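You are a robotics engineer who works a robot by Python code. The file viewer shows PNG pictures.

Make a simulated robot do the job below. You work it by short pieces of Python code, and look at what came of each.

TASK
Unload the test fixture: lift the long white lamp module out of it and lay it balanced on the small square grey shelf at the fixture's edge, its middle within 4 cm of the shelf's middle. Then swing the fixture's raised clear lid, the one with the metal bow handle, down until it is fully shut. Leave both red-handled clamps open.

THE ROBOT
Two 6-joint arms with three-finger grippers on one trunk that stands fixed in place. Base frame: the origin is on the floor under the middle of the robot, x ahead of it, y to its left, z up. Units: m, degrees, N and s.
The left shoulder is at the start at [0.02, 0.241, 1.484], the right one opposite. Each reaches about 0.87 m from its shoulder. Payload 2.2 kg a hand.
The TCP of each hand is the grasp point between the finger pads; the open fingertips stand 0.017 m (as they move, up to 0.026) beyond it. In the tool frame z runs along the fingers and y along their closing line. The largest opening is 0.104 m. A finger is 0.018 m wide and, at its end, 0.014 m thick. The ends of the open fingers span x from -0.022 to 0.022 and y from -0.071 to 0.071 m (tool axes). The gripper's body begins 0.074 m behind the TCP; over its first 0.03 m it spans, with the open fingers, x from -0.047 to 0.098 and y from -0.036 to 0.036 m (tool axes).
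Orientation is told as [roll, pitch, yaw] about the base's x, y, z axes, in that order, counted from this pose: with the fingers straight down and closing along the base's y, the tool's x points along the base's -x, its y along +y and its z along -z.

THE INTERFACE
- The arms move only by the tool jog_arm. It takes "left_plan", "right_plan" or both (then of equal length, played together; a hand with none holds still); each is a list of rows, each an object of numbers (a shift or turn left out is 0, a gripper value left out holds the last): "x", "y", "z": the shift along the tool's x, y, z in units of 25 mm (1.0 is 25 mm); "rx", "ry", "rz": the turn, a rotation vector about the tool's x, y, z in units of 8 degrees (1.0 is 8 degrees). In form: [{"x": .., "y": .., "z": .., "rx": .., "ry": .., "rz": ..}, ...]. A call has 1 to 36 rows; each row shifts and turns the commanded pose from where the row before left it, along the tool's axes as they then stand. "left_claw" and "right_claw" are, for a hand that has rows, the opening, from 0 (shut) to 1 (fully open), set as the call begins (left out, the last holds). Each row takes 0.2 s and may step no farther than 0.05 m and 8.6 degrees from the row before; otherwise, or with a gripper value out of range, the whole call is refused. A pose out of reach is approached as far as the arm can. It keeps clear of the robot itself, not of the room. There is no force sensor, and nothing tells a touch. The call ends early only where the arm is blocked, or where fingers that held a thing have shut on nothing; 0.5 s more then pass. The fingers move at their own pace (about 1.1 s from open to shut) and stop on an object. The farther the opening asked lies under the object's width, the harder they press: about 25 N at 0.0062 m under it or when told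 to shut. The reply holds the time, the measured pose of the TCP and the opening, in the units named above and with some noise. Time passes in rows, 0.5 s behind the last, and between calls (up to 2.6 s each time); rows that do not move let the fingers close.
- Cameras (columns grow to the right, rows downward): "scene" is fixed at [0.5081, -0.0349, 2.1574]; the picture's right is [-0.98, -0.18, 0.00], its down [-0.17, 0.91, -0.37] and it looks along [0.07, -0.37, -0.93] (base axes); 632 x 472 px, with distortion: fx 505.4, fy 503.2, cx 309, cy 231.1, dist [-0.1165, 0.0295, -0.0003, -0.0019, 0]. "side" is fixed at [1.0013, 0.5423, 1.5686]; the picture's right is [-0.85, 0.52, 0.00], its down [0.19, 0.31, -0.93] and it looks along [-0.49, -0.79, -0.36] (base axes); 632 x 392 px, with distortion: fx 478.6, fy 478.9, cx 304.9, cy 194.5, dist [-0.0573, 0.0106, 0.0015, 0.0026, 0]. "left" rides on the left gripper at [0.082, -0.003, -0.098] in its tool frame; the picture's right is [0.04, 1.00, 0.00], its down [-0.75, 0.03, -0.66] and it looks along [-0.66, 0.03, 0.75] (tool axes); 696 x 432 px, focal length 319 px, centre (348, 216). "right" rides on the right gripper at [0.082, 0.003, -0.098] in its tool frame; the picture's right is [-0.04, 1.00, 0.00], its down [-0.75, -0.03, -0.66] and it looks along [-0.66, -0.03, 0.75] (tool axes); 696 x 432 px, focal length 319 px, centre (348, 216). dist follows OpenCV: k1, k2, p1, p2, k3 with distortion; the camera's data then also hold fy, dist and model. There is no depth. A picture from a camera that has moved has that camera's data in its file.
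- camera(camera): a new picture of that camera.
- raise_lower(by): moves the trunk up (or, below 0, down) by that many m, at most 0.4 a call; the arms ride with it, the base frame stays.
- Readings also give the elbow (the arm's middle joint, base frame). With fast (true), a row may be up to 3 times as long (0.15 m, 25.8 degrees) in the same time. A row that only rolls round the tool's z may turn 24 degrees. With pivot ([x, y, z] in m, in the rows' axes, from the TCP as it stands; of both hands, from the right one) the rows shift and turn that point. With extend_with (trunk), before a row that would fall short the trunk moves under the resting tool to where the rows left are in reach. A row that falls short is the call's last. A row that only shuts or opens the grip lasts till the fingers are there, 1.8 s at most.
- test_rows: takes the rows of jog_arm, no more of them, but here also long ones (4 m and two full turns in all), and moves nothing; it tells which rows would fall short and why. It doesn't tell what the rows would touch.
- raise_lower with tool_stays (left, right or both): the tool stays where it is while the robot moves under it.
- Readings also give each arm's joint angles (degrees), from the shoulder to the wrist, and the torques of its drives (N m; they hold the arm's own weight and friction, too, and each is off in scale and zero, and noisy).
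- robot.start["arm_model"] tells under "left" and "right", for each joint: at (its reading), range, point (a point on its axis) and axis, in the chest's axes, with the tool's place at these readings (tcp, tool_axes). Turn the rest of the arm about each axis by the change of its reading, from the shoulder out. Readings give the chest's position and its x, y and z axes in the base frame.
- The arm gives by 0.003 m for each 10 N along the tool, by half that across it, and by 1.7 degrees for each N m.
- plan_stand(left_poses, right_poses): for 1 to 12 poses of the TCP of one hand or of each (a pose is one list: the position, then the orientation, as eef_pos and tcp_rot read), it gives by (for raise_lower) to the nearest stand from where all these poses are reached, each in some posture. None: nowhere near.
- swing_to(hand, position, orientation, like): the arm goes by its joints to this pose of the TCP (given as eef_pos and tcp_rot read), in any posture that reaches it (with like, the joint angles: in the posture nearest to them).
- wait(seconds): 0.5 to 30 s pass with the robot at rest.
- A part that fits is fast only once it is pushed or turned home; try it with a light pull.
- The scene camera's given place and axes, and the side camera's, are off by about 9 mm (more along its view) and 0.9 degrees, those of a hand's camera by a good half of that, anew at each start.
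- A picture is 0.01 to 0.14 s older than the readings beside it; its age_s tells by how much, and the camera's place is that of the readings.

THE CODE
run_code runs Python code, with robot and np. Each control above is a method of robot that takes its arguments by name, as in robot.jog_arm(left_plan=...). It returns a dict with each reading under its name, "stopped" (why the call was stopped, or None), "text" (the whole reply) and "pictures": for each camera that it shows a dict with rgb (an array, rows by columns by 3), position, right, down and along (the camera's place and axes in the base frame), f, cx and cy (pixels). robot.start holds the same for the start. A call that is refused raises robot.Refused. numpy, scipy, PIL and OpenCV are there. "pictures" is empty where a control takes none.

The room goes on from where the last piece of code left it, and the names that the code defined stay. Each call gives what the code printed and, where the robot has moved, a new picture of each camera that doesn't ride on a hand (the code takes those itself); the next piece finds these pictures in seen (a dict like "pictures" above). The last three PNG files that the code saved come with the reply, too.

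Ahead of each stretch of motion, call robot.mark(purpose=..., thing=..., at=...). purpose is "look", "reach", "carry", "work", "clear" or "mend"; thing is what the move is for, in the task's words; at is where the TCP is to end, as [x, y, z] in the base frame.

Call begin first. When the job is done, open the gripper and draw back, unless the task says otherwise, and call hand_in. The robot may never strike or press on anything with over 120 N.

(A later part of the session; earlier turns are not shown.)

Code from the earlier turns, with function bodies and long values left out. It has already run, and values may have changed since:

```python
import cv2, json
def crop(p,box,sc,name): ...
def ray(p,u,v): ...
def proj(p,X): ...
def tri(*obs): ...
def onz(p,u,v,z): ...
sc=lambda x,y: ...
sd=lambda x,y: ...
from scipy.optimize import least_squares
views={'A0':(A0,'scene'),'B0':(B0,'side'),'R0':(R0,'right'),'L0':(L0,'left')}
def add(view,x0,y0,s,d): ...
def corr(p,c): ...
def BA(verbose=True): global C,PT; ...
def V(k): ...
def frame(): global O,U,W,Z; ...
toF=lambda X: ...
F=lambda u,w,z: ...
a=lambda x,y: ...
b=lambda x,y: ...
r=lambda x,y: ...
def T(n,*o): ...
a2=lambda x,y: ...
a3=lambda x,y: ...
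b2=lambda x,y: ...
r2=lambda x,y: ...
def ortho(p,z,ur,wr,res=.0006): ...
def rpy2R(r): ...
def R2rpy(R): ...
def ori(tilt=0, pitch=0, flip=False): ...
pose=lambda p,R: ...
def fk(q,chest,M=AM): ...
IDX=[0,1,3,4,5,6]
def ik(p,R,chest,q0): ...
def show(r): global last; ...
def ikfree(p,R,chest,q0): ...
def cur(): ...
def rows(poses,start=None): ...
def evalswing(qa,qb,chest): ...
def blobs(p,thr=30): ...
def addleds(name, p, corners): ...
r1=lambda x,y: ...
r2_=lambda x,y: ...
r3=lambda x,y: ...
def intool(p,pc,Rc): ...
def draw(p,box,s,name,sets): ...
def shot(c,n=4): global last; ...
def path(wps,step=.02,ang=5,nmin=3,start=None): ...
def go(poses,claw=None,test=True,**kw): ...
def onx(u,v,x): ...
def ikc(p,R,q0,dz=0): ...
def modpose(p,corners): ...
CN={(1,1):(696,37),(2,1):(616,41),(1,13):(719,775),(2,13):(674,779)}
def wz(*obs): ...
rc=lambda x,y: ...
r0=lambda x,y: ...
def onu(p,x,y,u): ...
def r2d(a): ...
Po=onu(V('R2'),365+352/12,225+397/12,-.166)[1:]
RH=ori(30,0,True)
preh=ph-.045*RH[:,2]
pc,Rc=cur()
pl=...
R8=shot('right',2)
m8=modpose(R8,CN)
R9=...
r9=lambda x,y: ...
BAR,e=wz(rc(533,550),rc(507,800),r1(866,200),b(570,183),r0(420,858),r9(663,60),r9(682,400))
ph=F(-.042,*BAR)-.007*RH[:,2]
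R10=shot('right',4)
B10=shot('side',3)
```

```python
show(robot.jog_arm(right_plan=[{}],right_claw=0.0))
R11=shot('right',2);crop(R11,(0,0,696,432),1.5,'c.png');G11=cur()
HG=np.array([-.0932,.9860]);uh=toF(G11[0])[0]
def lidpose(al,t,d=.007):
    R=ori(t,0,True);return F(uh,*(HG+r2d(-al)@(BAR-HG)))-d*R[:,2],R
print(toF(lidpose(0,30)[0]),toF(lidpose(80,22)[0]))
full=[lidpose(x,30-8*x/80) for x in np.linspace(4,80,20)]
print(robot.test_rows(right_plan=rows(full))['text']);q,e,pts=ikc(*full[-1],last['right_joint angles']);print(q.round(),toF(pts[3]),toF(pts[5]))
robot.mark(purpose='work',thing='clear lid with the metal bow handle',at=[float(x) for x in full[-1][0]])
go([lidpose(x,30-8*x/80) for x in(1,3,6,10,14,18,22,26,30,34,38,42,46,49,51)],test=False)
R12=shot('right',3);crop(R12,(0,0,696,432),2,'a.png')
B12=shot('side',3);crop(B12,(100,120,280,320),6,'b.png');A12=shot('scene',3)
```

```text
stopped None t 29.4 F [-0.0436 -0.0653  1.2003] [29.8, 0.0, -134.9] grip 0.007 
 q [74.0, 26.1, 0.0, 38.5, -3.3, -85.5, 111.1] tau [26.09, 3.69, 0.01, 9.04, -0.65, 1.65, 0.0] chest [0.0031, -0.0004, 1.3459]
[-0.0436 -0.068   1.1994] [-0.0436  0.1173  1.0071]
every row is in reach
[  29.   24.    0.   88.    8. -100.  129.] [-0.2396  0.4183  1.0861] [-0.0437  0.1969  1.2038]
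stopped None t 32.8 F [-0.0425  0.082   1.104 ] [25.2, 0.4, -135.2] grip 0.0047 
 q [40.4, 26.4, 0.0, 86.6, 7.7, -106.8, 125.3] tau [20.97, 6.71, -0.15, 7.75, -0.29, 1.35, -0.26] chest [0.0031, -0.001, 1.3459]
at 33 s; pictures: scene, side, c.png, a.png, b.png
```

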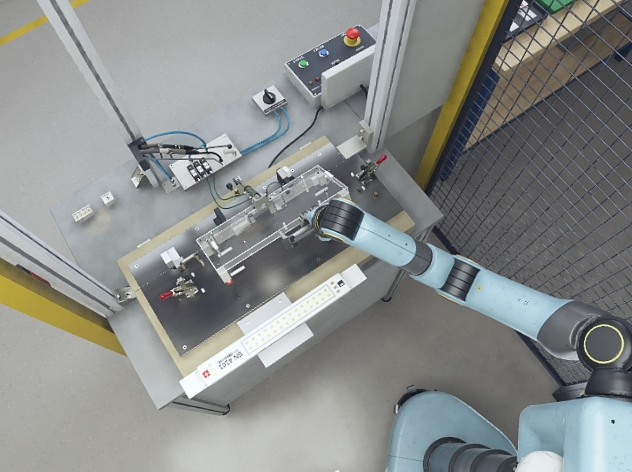

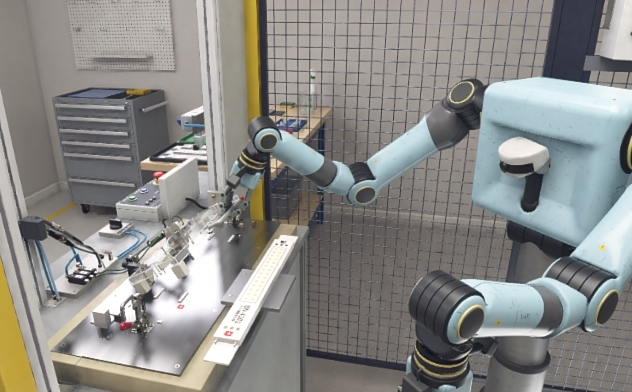

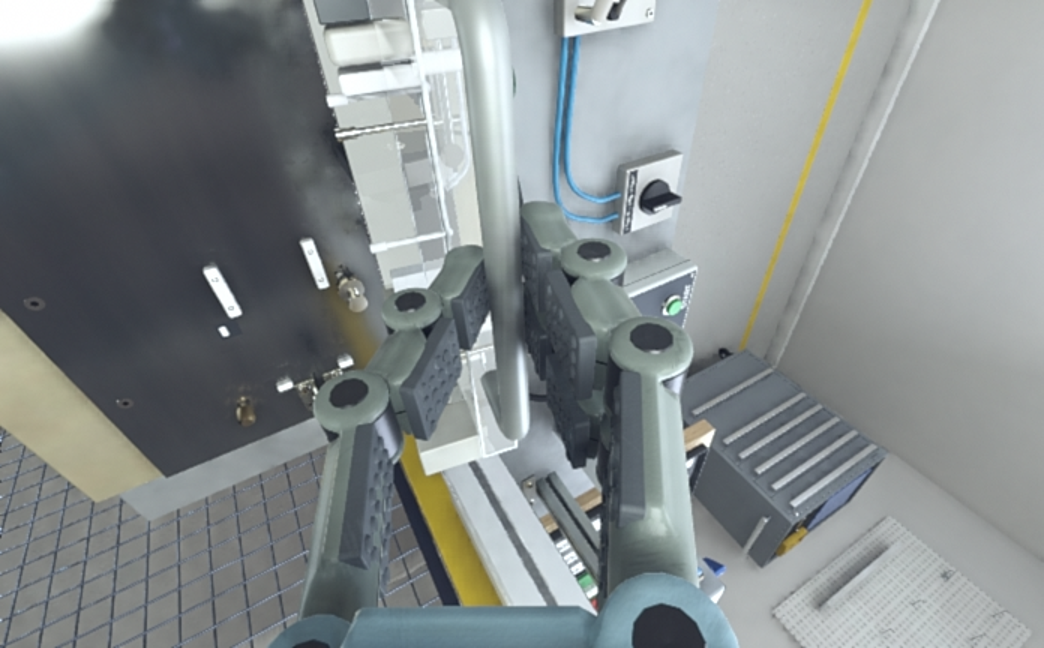

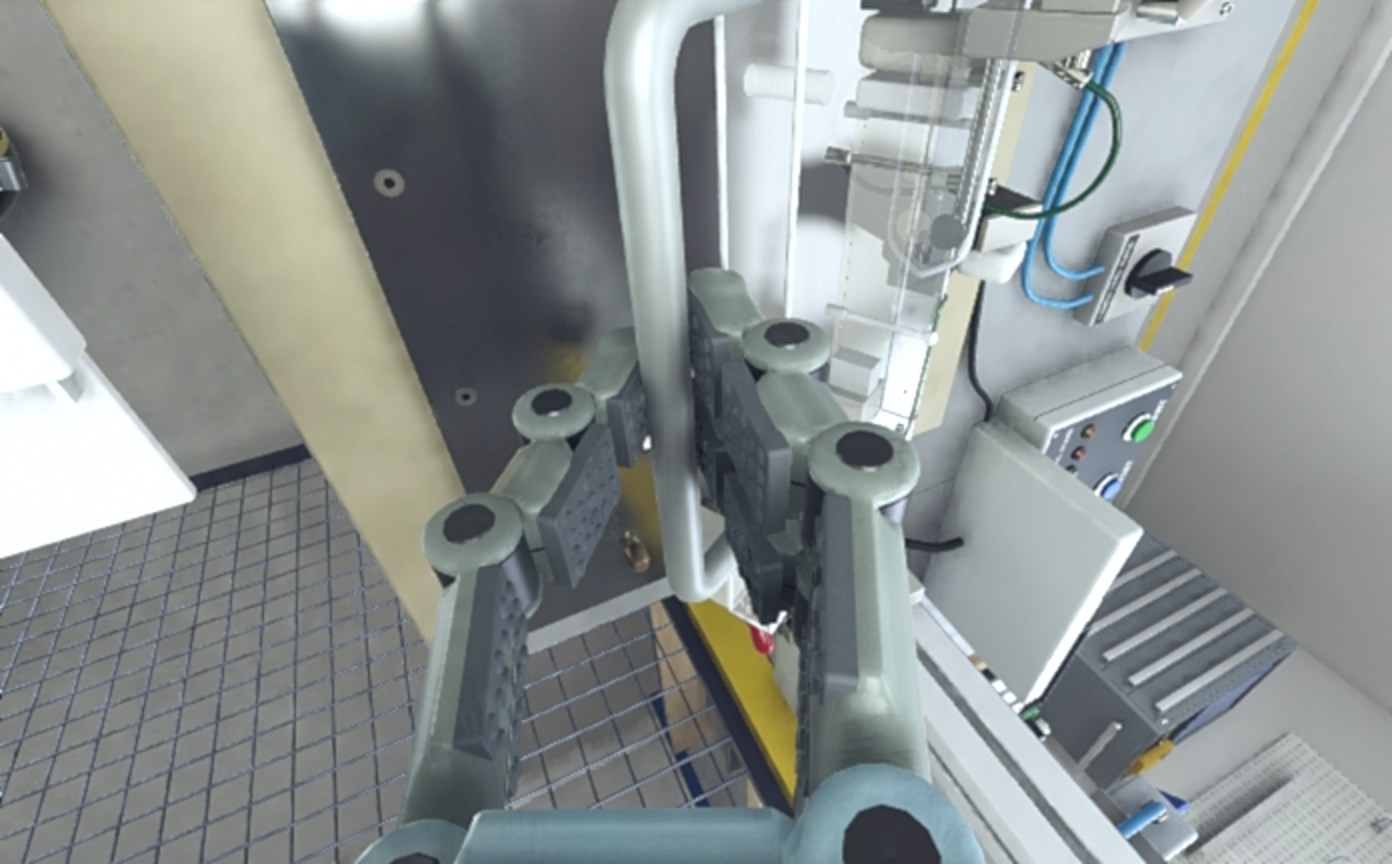

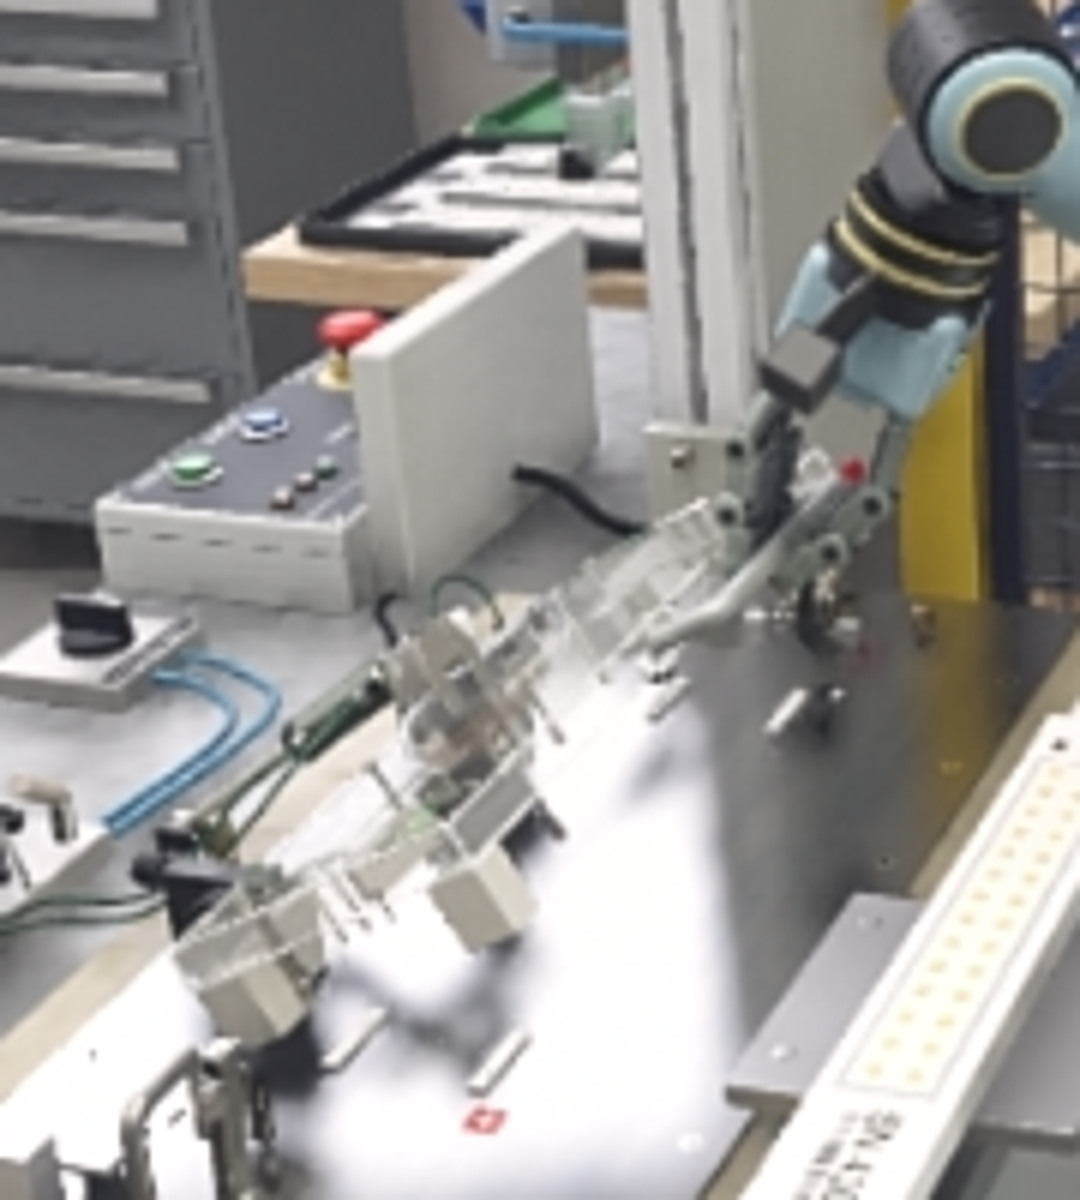

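```python
views['B12']=(B12,'side');views['R12']=(R12,'right');views['A12']=(A12,'scene')
LP=np.array([onu(V('B0'),110+x/14,215+y/14,.195)[1:] for x,y in[(330,157),(322,277),(305,815),(300,925),(160,775),(158,880),(168,103),(62,78),(62,865)]])
pred=[F(.195,*(HG+r2d(-51)@(x-HG))) for x in LP]
draw(B12,(120,235,205,305),14,'a.png',[(proj(V('B12'),pred),(255,0,0))])
print(((proj(V('B12'),pred)-[120,235])*14).round())
print(toF(lidpose(51,30-8*51/80)[0]),HG+r2d(-51)@(BAR-HG))
print('bar',wz((V('R12'),650/2,200/2),(V('R12'),678/2,500/2),(V('B12'),100+750/6,120+575/6)))
crop(A12,(185,150,375,300),6,'b.png')
```

```text
[[932. 577.]
 [826. 616.]
 [366. 804.]
 [270. 841.]
 [274. 673.]
 [184. 711.]
 [843. 426.]
 [776. 328.]
 [112. 627.]]
[-0.0436  0.0845  1.1059] [0.08155861 1.09959405]
bar (array([0.0814, 1.1031]), array([-0.0002,  0.0002,  0.    ]))
at 33 s; pictures: a.png, b.png
```

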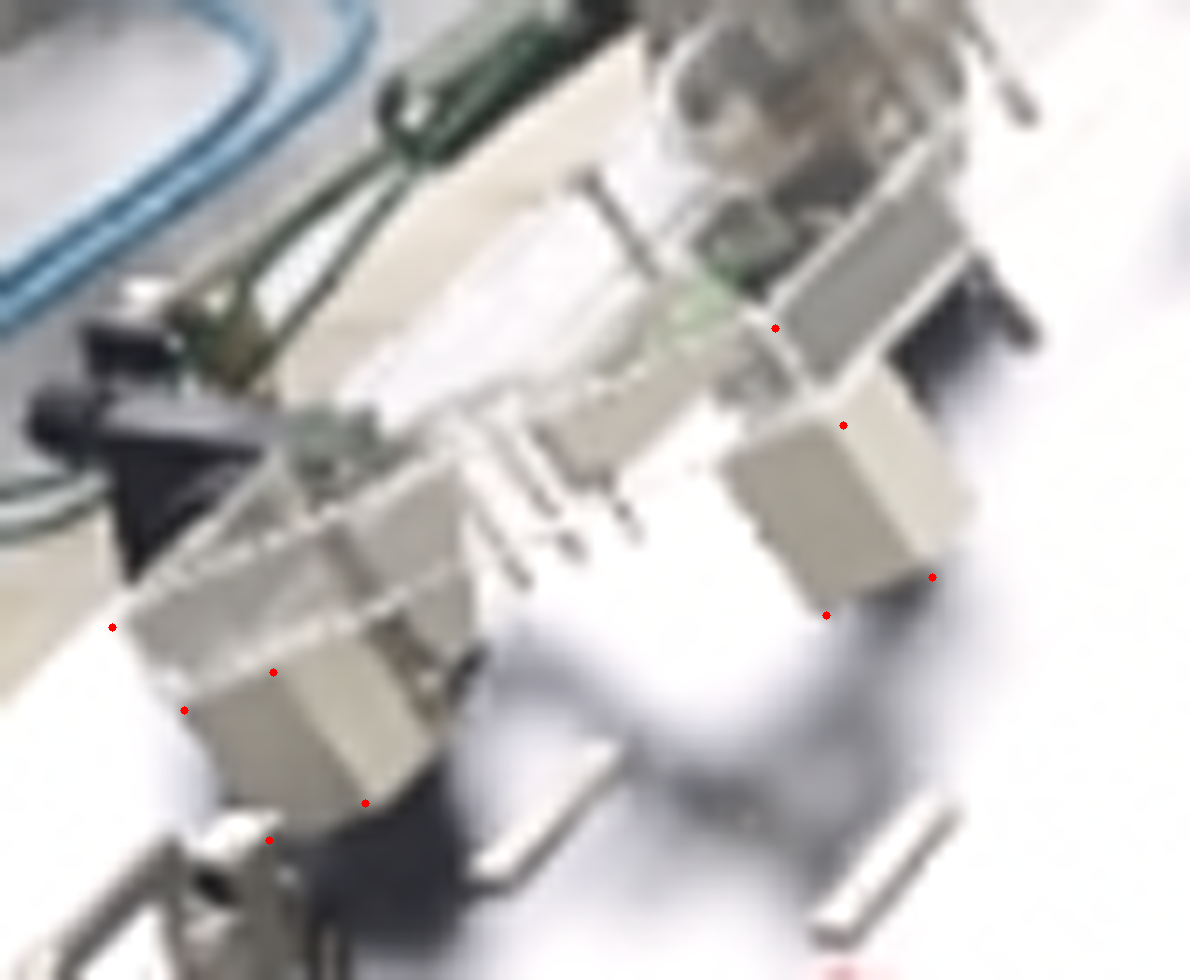

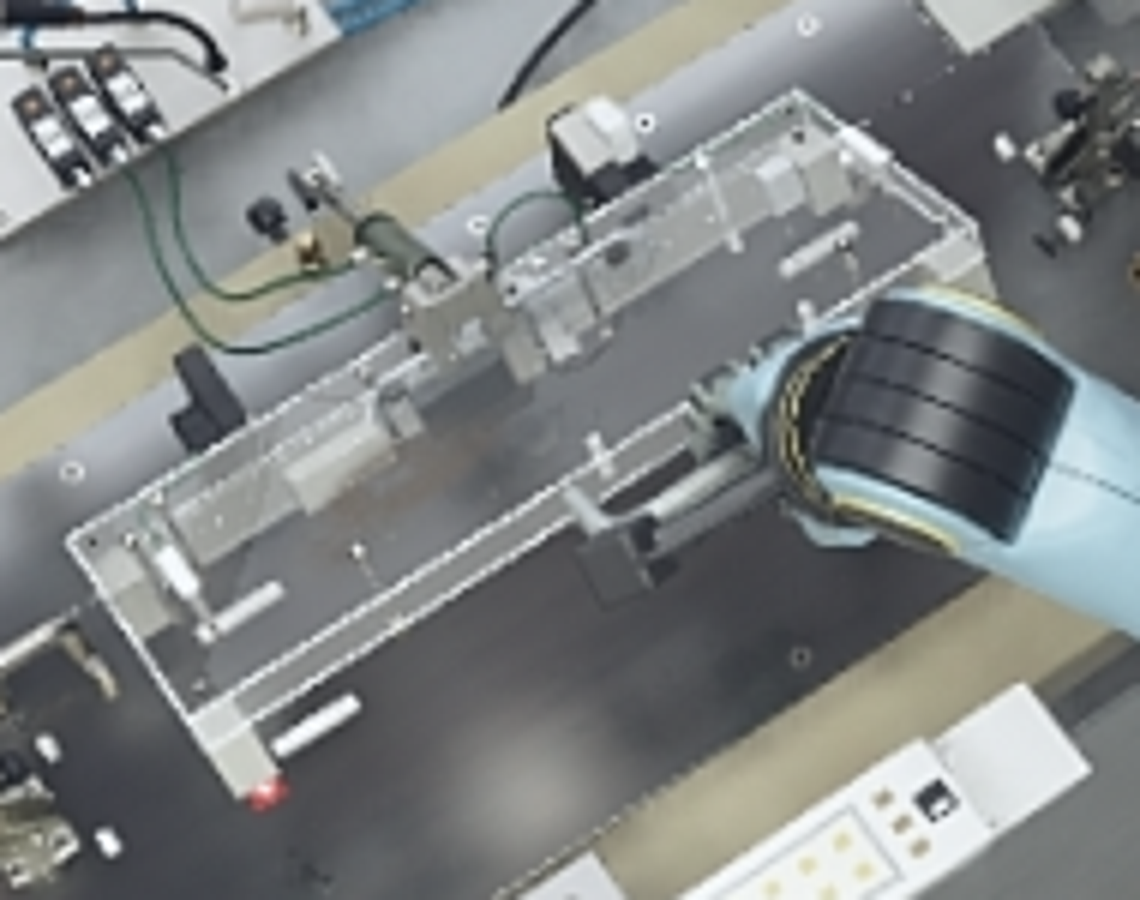

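```python
L2=np.array([onu(V('B12'),120+x/14,235+y/14,.195)[1:] for x,y in[(922,565),(822,608),(370,806),(278,845),(280,668),(187,710),(820,412),(765,312),(118,612)]])
Aa=np.vstack([LP,BAR,BAR]);Bb=np.vstack([L2,[.0814,1.1031],[.0814,1.1031]])
s=least_squares(lambda z:((Aa-z[:2])@r2d(-z[2]).T+z[:2]-Bb).ravel(),[*HG,50]);print(s.x,np.abs(s.fun).max())
H2=s.x[:2]
for al in(78,79,80,81):print(al,((LP[:4]-H2)@r2d(-al).T+H2).round(4).tolist(),(H2+r2d(-al)@(BAR-H2)).round(4))
```

```text
[-0.09294421  0.98509813 50.03963727] 0.002886056753463824
78 [[0.0816, 0.9673], [0.061, 0.9674], [-0.0347, 0.9649], [-0.0554, 0.9647]] [0.1152 1.0074]
79 [[0.0812, 0.9642], [0.0607, 0.9647], [-0.035, 0.9639], [-0.0557, 0.9641]] [0.1155 1.0038]
80 [[0.0809, 0.9612], [0.0603, 0.962], [-0.0354, 0.9629], [-0.0561, 0.9634]] [0.1158 1.0001]
81 [[0.0804, 0.9581], [0.0599, 0.9593], [-0.0358, 0.9619], [-0.0565, 0.9628]] [0.116  0.9965]
at 33 s; pictures: none, as the robot has not moved
```

```python
HG=np.array([-.0935,.9851])
pl=[lidpose(x,30-8*x/80,.001) for x in(51.5,54,57.5,61.5,65.5,69.5,73,76,78,79.5,80.4,80.8)]
robot.mark(purpose='work',thing='clear lid with the metal bow handle',at=[float(x) for x in pl[-1][0]])
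go(pl);print('aim',toF(pl[-1][0]))
R13=shot('right',3);crop(R13,(0,0,696,432),2,'a.png')
B13=shot('side',4);A13=shot('scene',3)
views['B13']=(B13,'side');views['R13']=(R13,'right');views['A13']=(A13,'scene')
pred=[F(.195,*(H2+r2d(-79.2)@(x-H2))) for x in LP]+[F(u,*(H2+r2d(-79.2)@(BAR-H2))) for u in(.02,0,-.09)]
draw(B13,(120,225,240,325),11,'b.png',[(proj(V('B13'),pred),(255,0,0))])
```

```text
12 every row is in reach
stopped None t 35.4 F [-0.0424  0.1133  0.9991] [22.4, 0.2, -135.3] grip 0.0062 
 q [29.1, 23.9, 0.0, 86.9, 7.9, -98.6, 129.4] tau [16.15, 5.98, -0.11, 6.97, -0.32, -0.32, -0.38] chest [0.0035, -0.0008, 1.346]
aim [-0.0436  0.1159  0.9976]
at 35 s; pictures: scene, side, a.png, b.png
```

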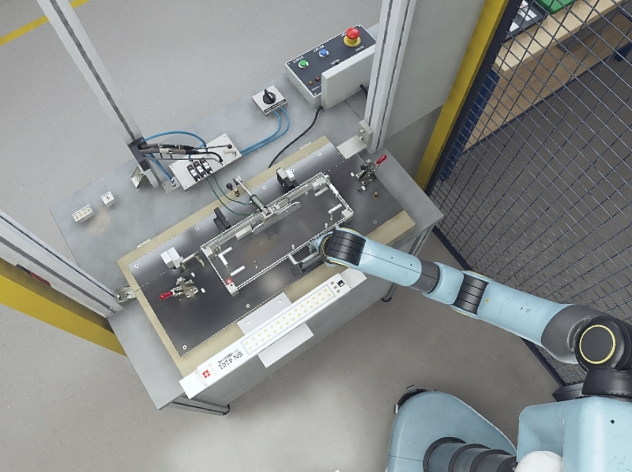

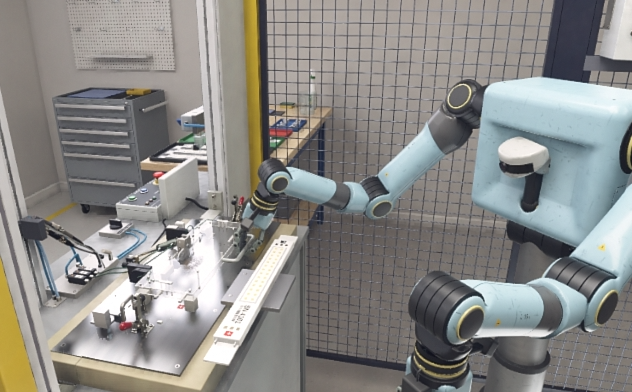

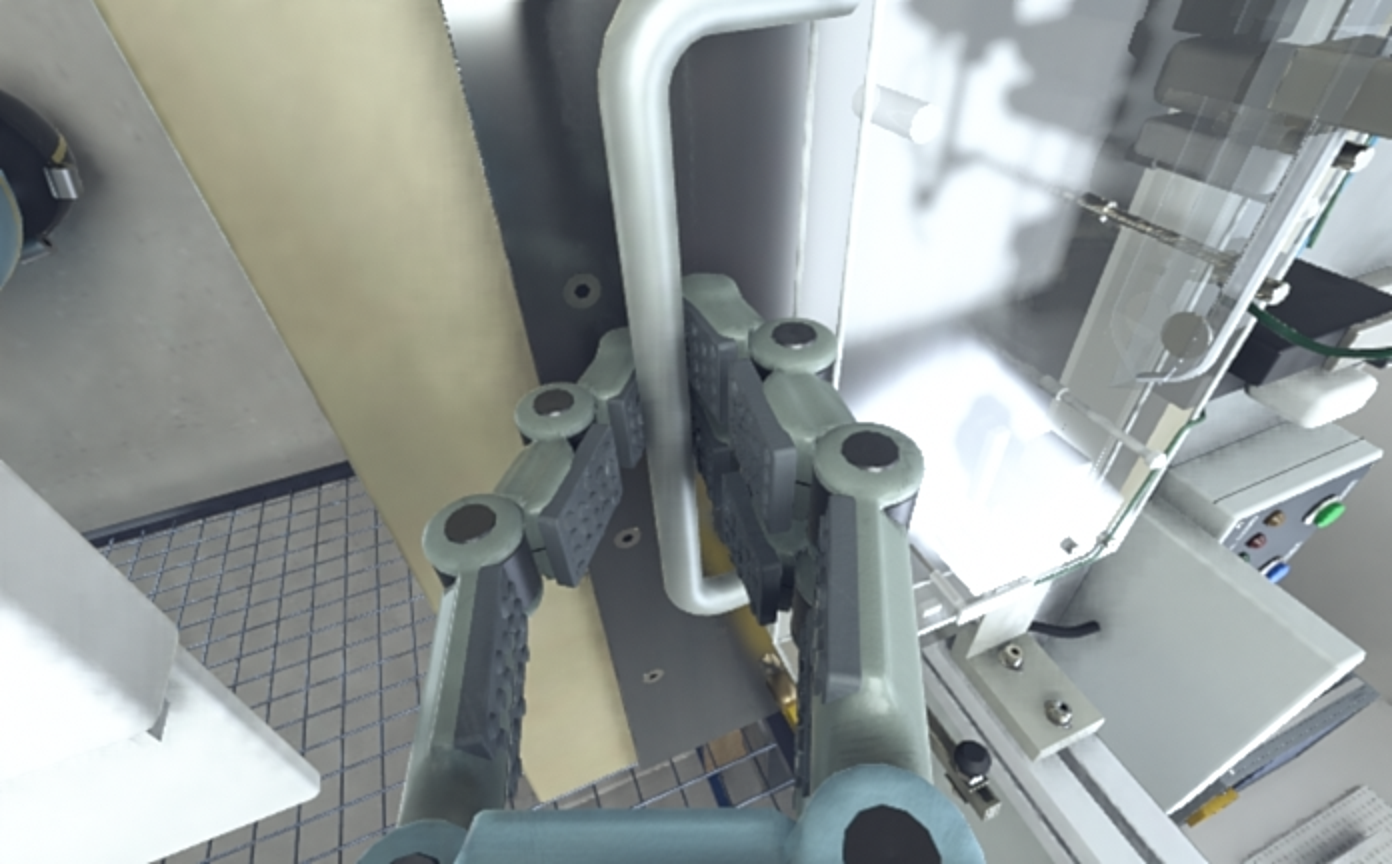

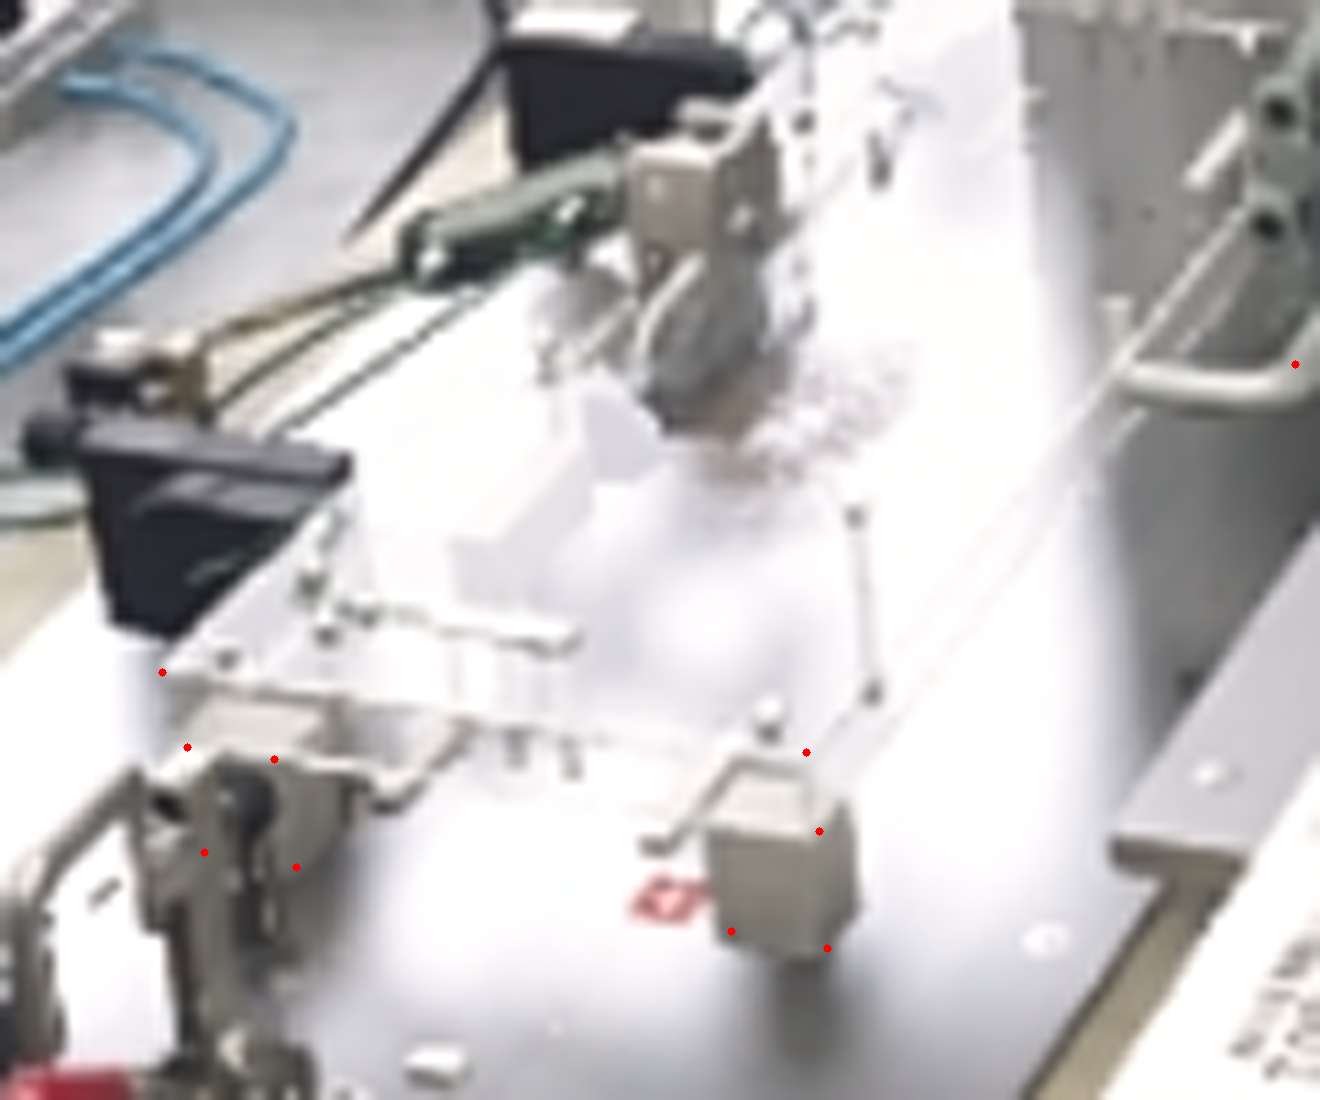

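```python
print('bar',wz((V('R13'),644/2,200/2),(V('R13'),675/2,500/2),(V('B13'),120+1300/11,225+368/11)))
for x,y in[(826,958),(719,941),(815,835),(704,822),(805,757),(162,672)]:print(onu(V('B13'),120+x/11,225+y/11,.195))
# edge heights from hand camera + side
print('top front',wz((V('R13'),862/2,150/2),(V('R13'),843/2,330/2),(V('B13'),120+1170/11,225+305/11)))
print('low front',wz((V('R13'),806/2,150/2),(V('R13'),797/2,300/2),(V('B13'),120+1200/11,225+335/11)))
def wrench(q,tau):
    A=np.array(last['chest axes']).T;x,R,pts,axs=fk(q,np.zeros(3))
    J=np.array([A@np.cross(axs[i],x-pts[i]) for i in IDX]);return J
crop(A13,(185,160,375,310),7,'a.png');crop(B13,(170,280,215,325),20,'b.png')
```

```text
bar (array([0.1152, 1.0003]), array([-0.,  0.,  0.]))
[0.195  0.0805 0.9612]
[0.195  0.0576 0.9614]
[0.195  0.081  0.9896]
[0.195  0.0574 0.9889]
[0.195  0.0807 1.0072]
[ 0.195  -0.0589  1.0059]
top front (array([0.0727, 0.9958]), array([ 0.0002, -0.0002,  0.    ]))
low front (array([0.0829, 0.9933]), array([ 0., -0.,  0.]))
at 35 s; pictures: a.png, b.png
```

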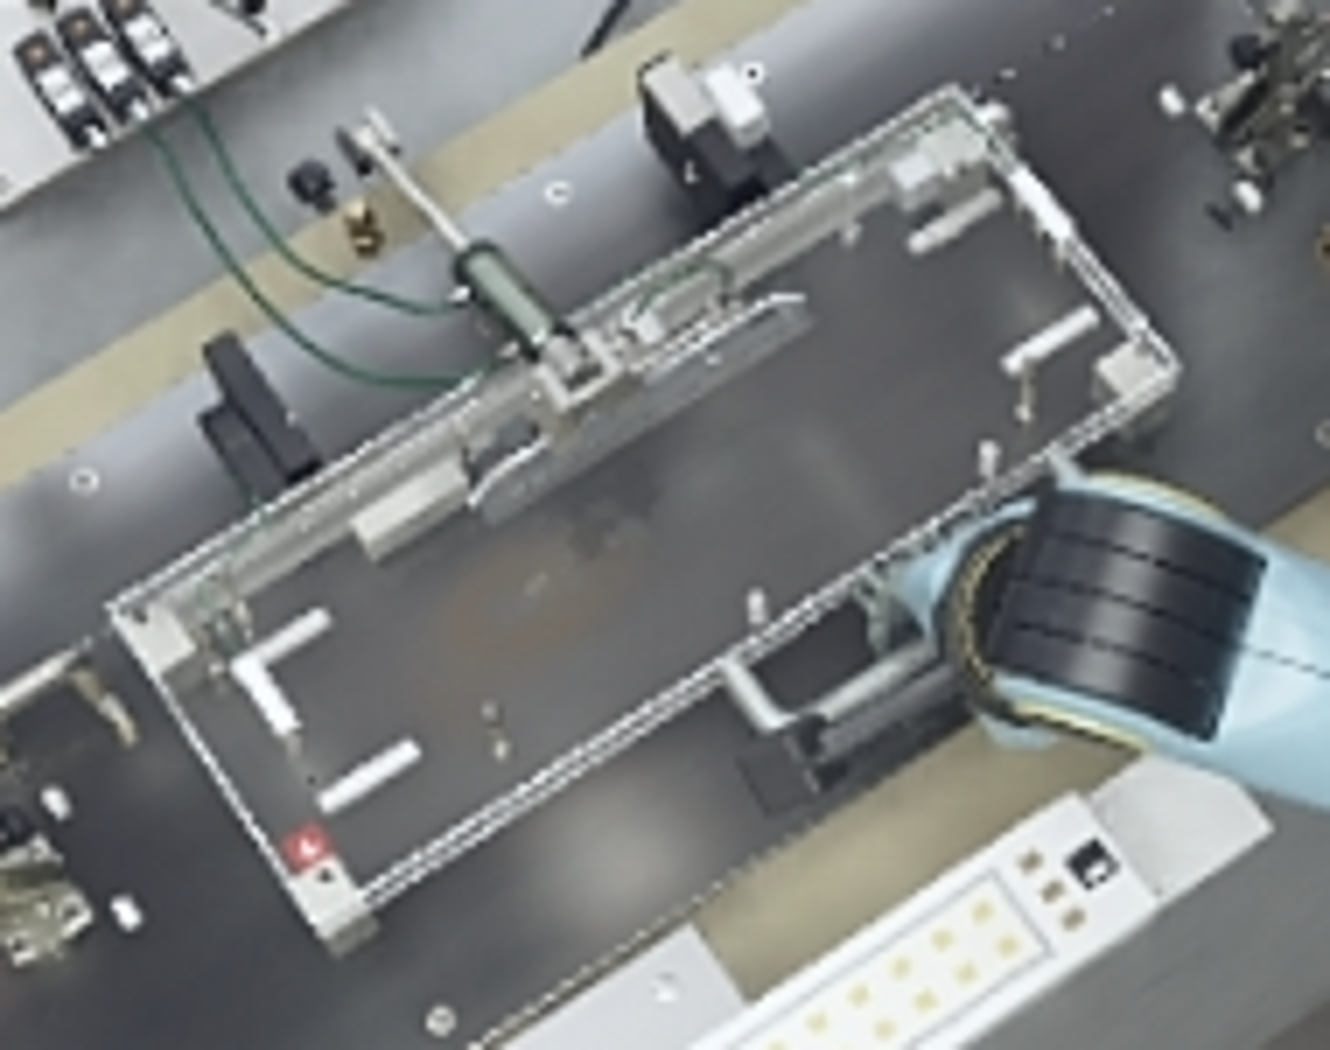

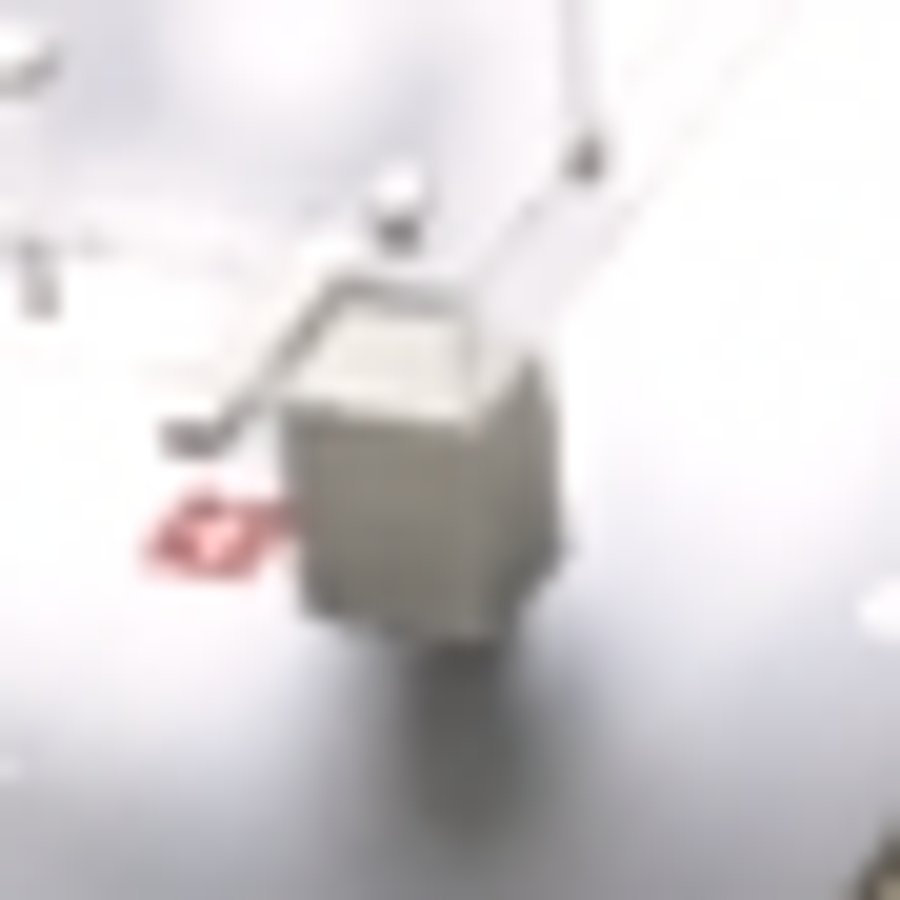

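```python
pc,Rc=cur()
go([(pc-Z*.002,Rc),(pc-Z*.004,Rc)],test=False)
R14=shot('right',3);B14=shot('side',4)
def shift(p,q,box):
    g=lambda x:cv2.cvtColor(x['rgb'][box[1]:box[3],box[0]:box[2]],cv2.COLOR_RGB2GRAY).astype(np.float32)
    return cv2.findTransformECC(g(p),g(q),np.eye(2,3,dtype=np.float32),cv2.MOTION_TRANSLATION,(3,100,1e-6),None,1)[1][:,2]
print('foot shift px',shift(B13,B14,(182,286,202,310)),'handle',shift(B13,B14,(222,252,238,268)))
crop(R14,(0,0,696,432),2,'a.png')
```

```text
stopped None t 36.0 F [-0.0424  0.1134  0.9991] [22.7, 0.2, -135.3] grip 0.0062 
 q [29.0, 23.9, 0.0, 87.0, 7.7, -98.4, 129.4] tau [11.27, 4.35, -0.53, 4.07, 0.05, -1.11, -0.35] chest [0.0033, -0.0004, 1.346]
foot shift px [-0.01425757 -0.00188868] handle [0.0218698  0.00595229]
at 36 s; pictures: scene, side, a.png
```

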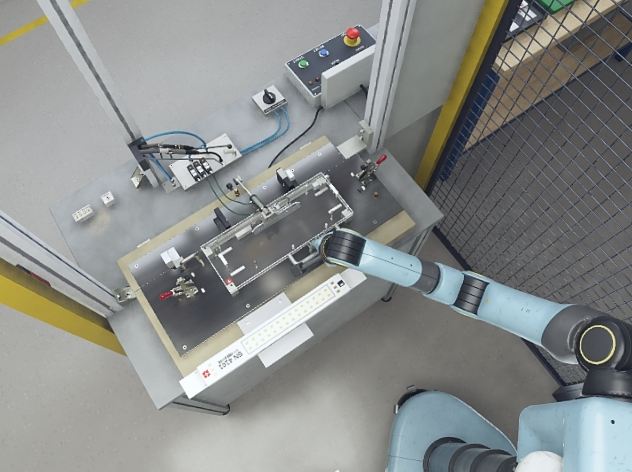

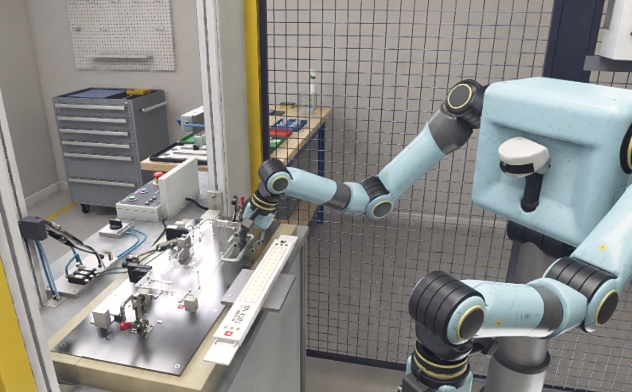

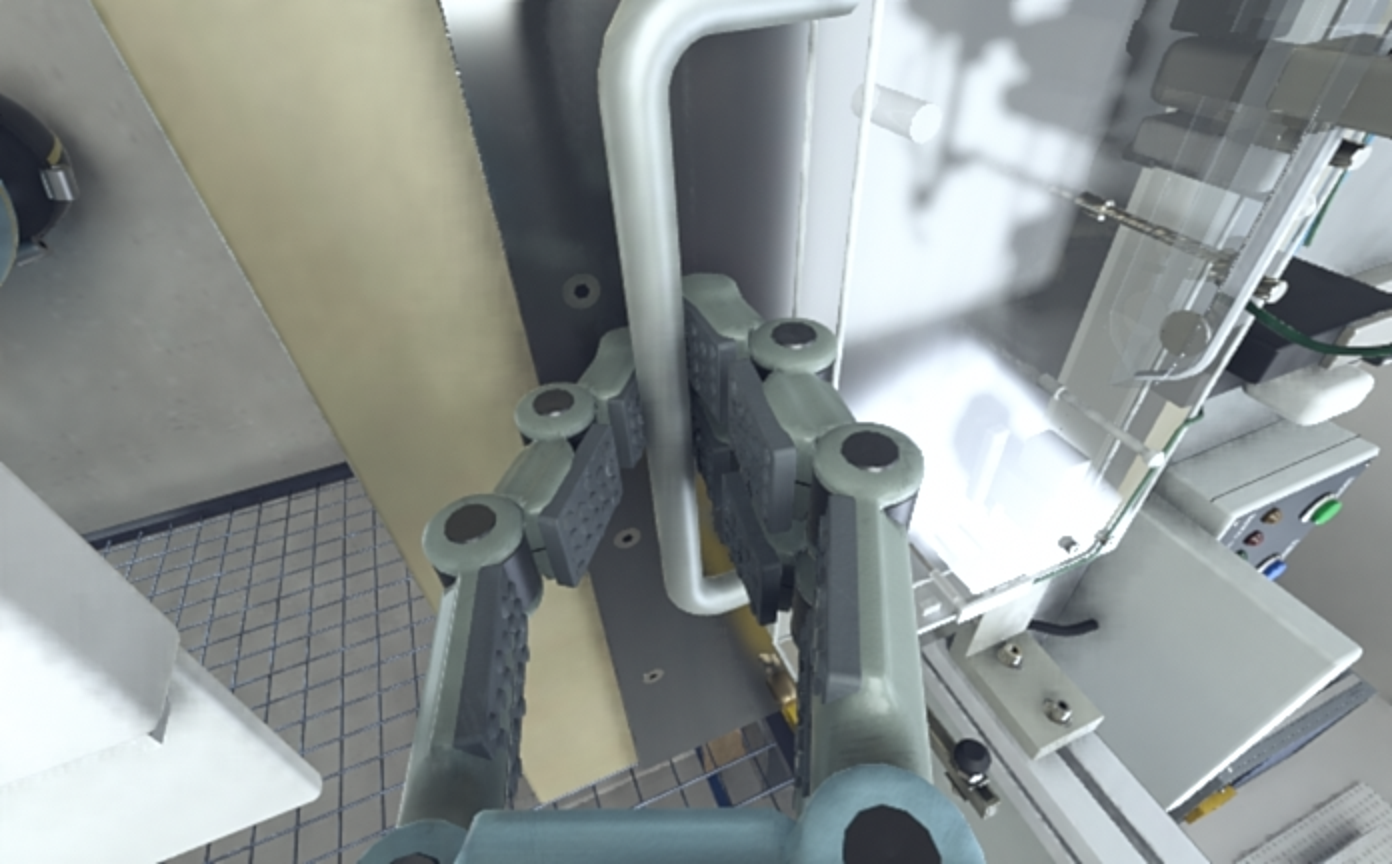

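```python
pc,Rc=cur();p1=pc+Z*.005-W*.001
end=F(-.055,.175,1.16)
pl=[(p1,Rc)]*4+path([(p1-.045*Rc[:,2],Rc),(end,ori(26,0,True))],step=.022,start=(p1,Rc))
robot.mark(purpose='clear',thing='clear lid with the metal bow handle',at=[float(x) for x in end])
go(pl,claw=.19)
A15=shot('scene',4);B15=shot('side',4);R15=shot('right',2)
print('foot shift px',shift(B14,B15,(182,286,202,310)),'handle',shift(B14,B15,(222,252,238,268)))
crop(A15,(140,140,410,410),5,'a.png');crop(B15,(80,180,320,392),5.5,'b.png');crop(R15,(0,0,696,432),2,'c.png')
```

```text
14 right hand would fall short: row 10, 11, 12, 13, 14 (row 10: joint 5 at its end (1 is at the shoulder); short by 0.006 m and 0.0 degrees; the last pose is in reach with the trunk moved by 0.1 m; with extend_with the robot looks for a place from which the rows are in reach)
foot shift px [ 0.00367921 -0.00596159] handle [-0.00291599  0.00121074]
at 36 s; pictures: scene, side, a.png, b.png, c.png
```

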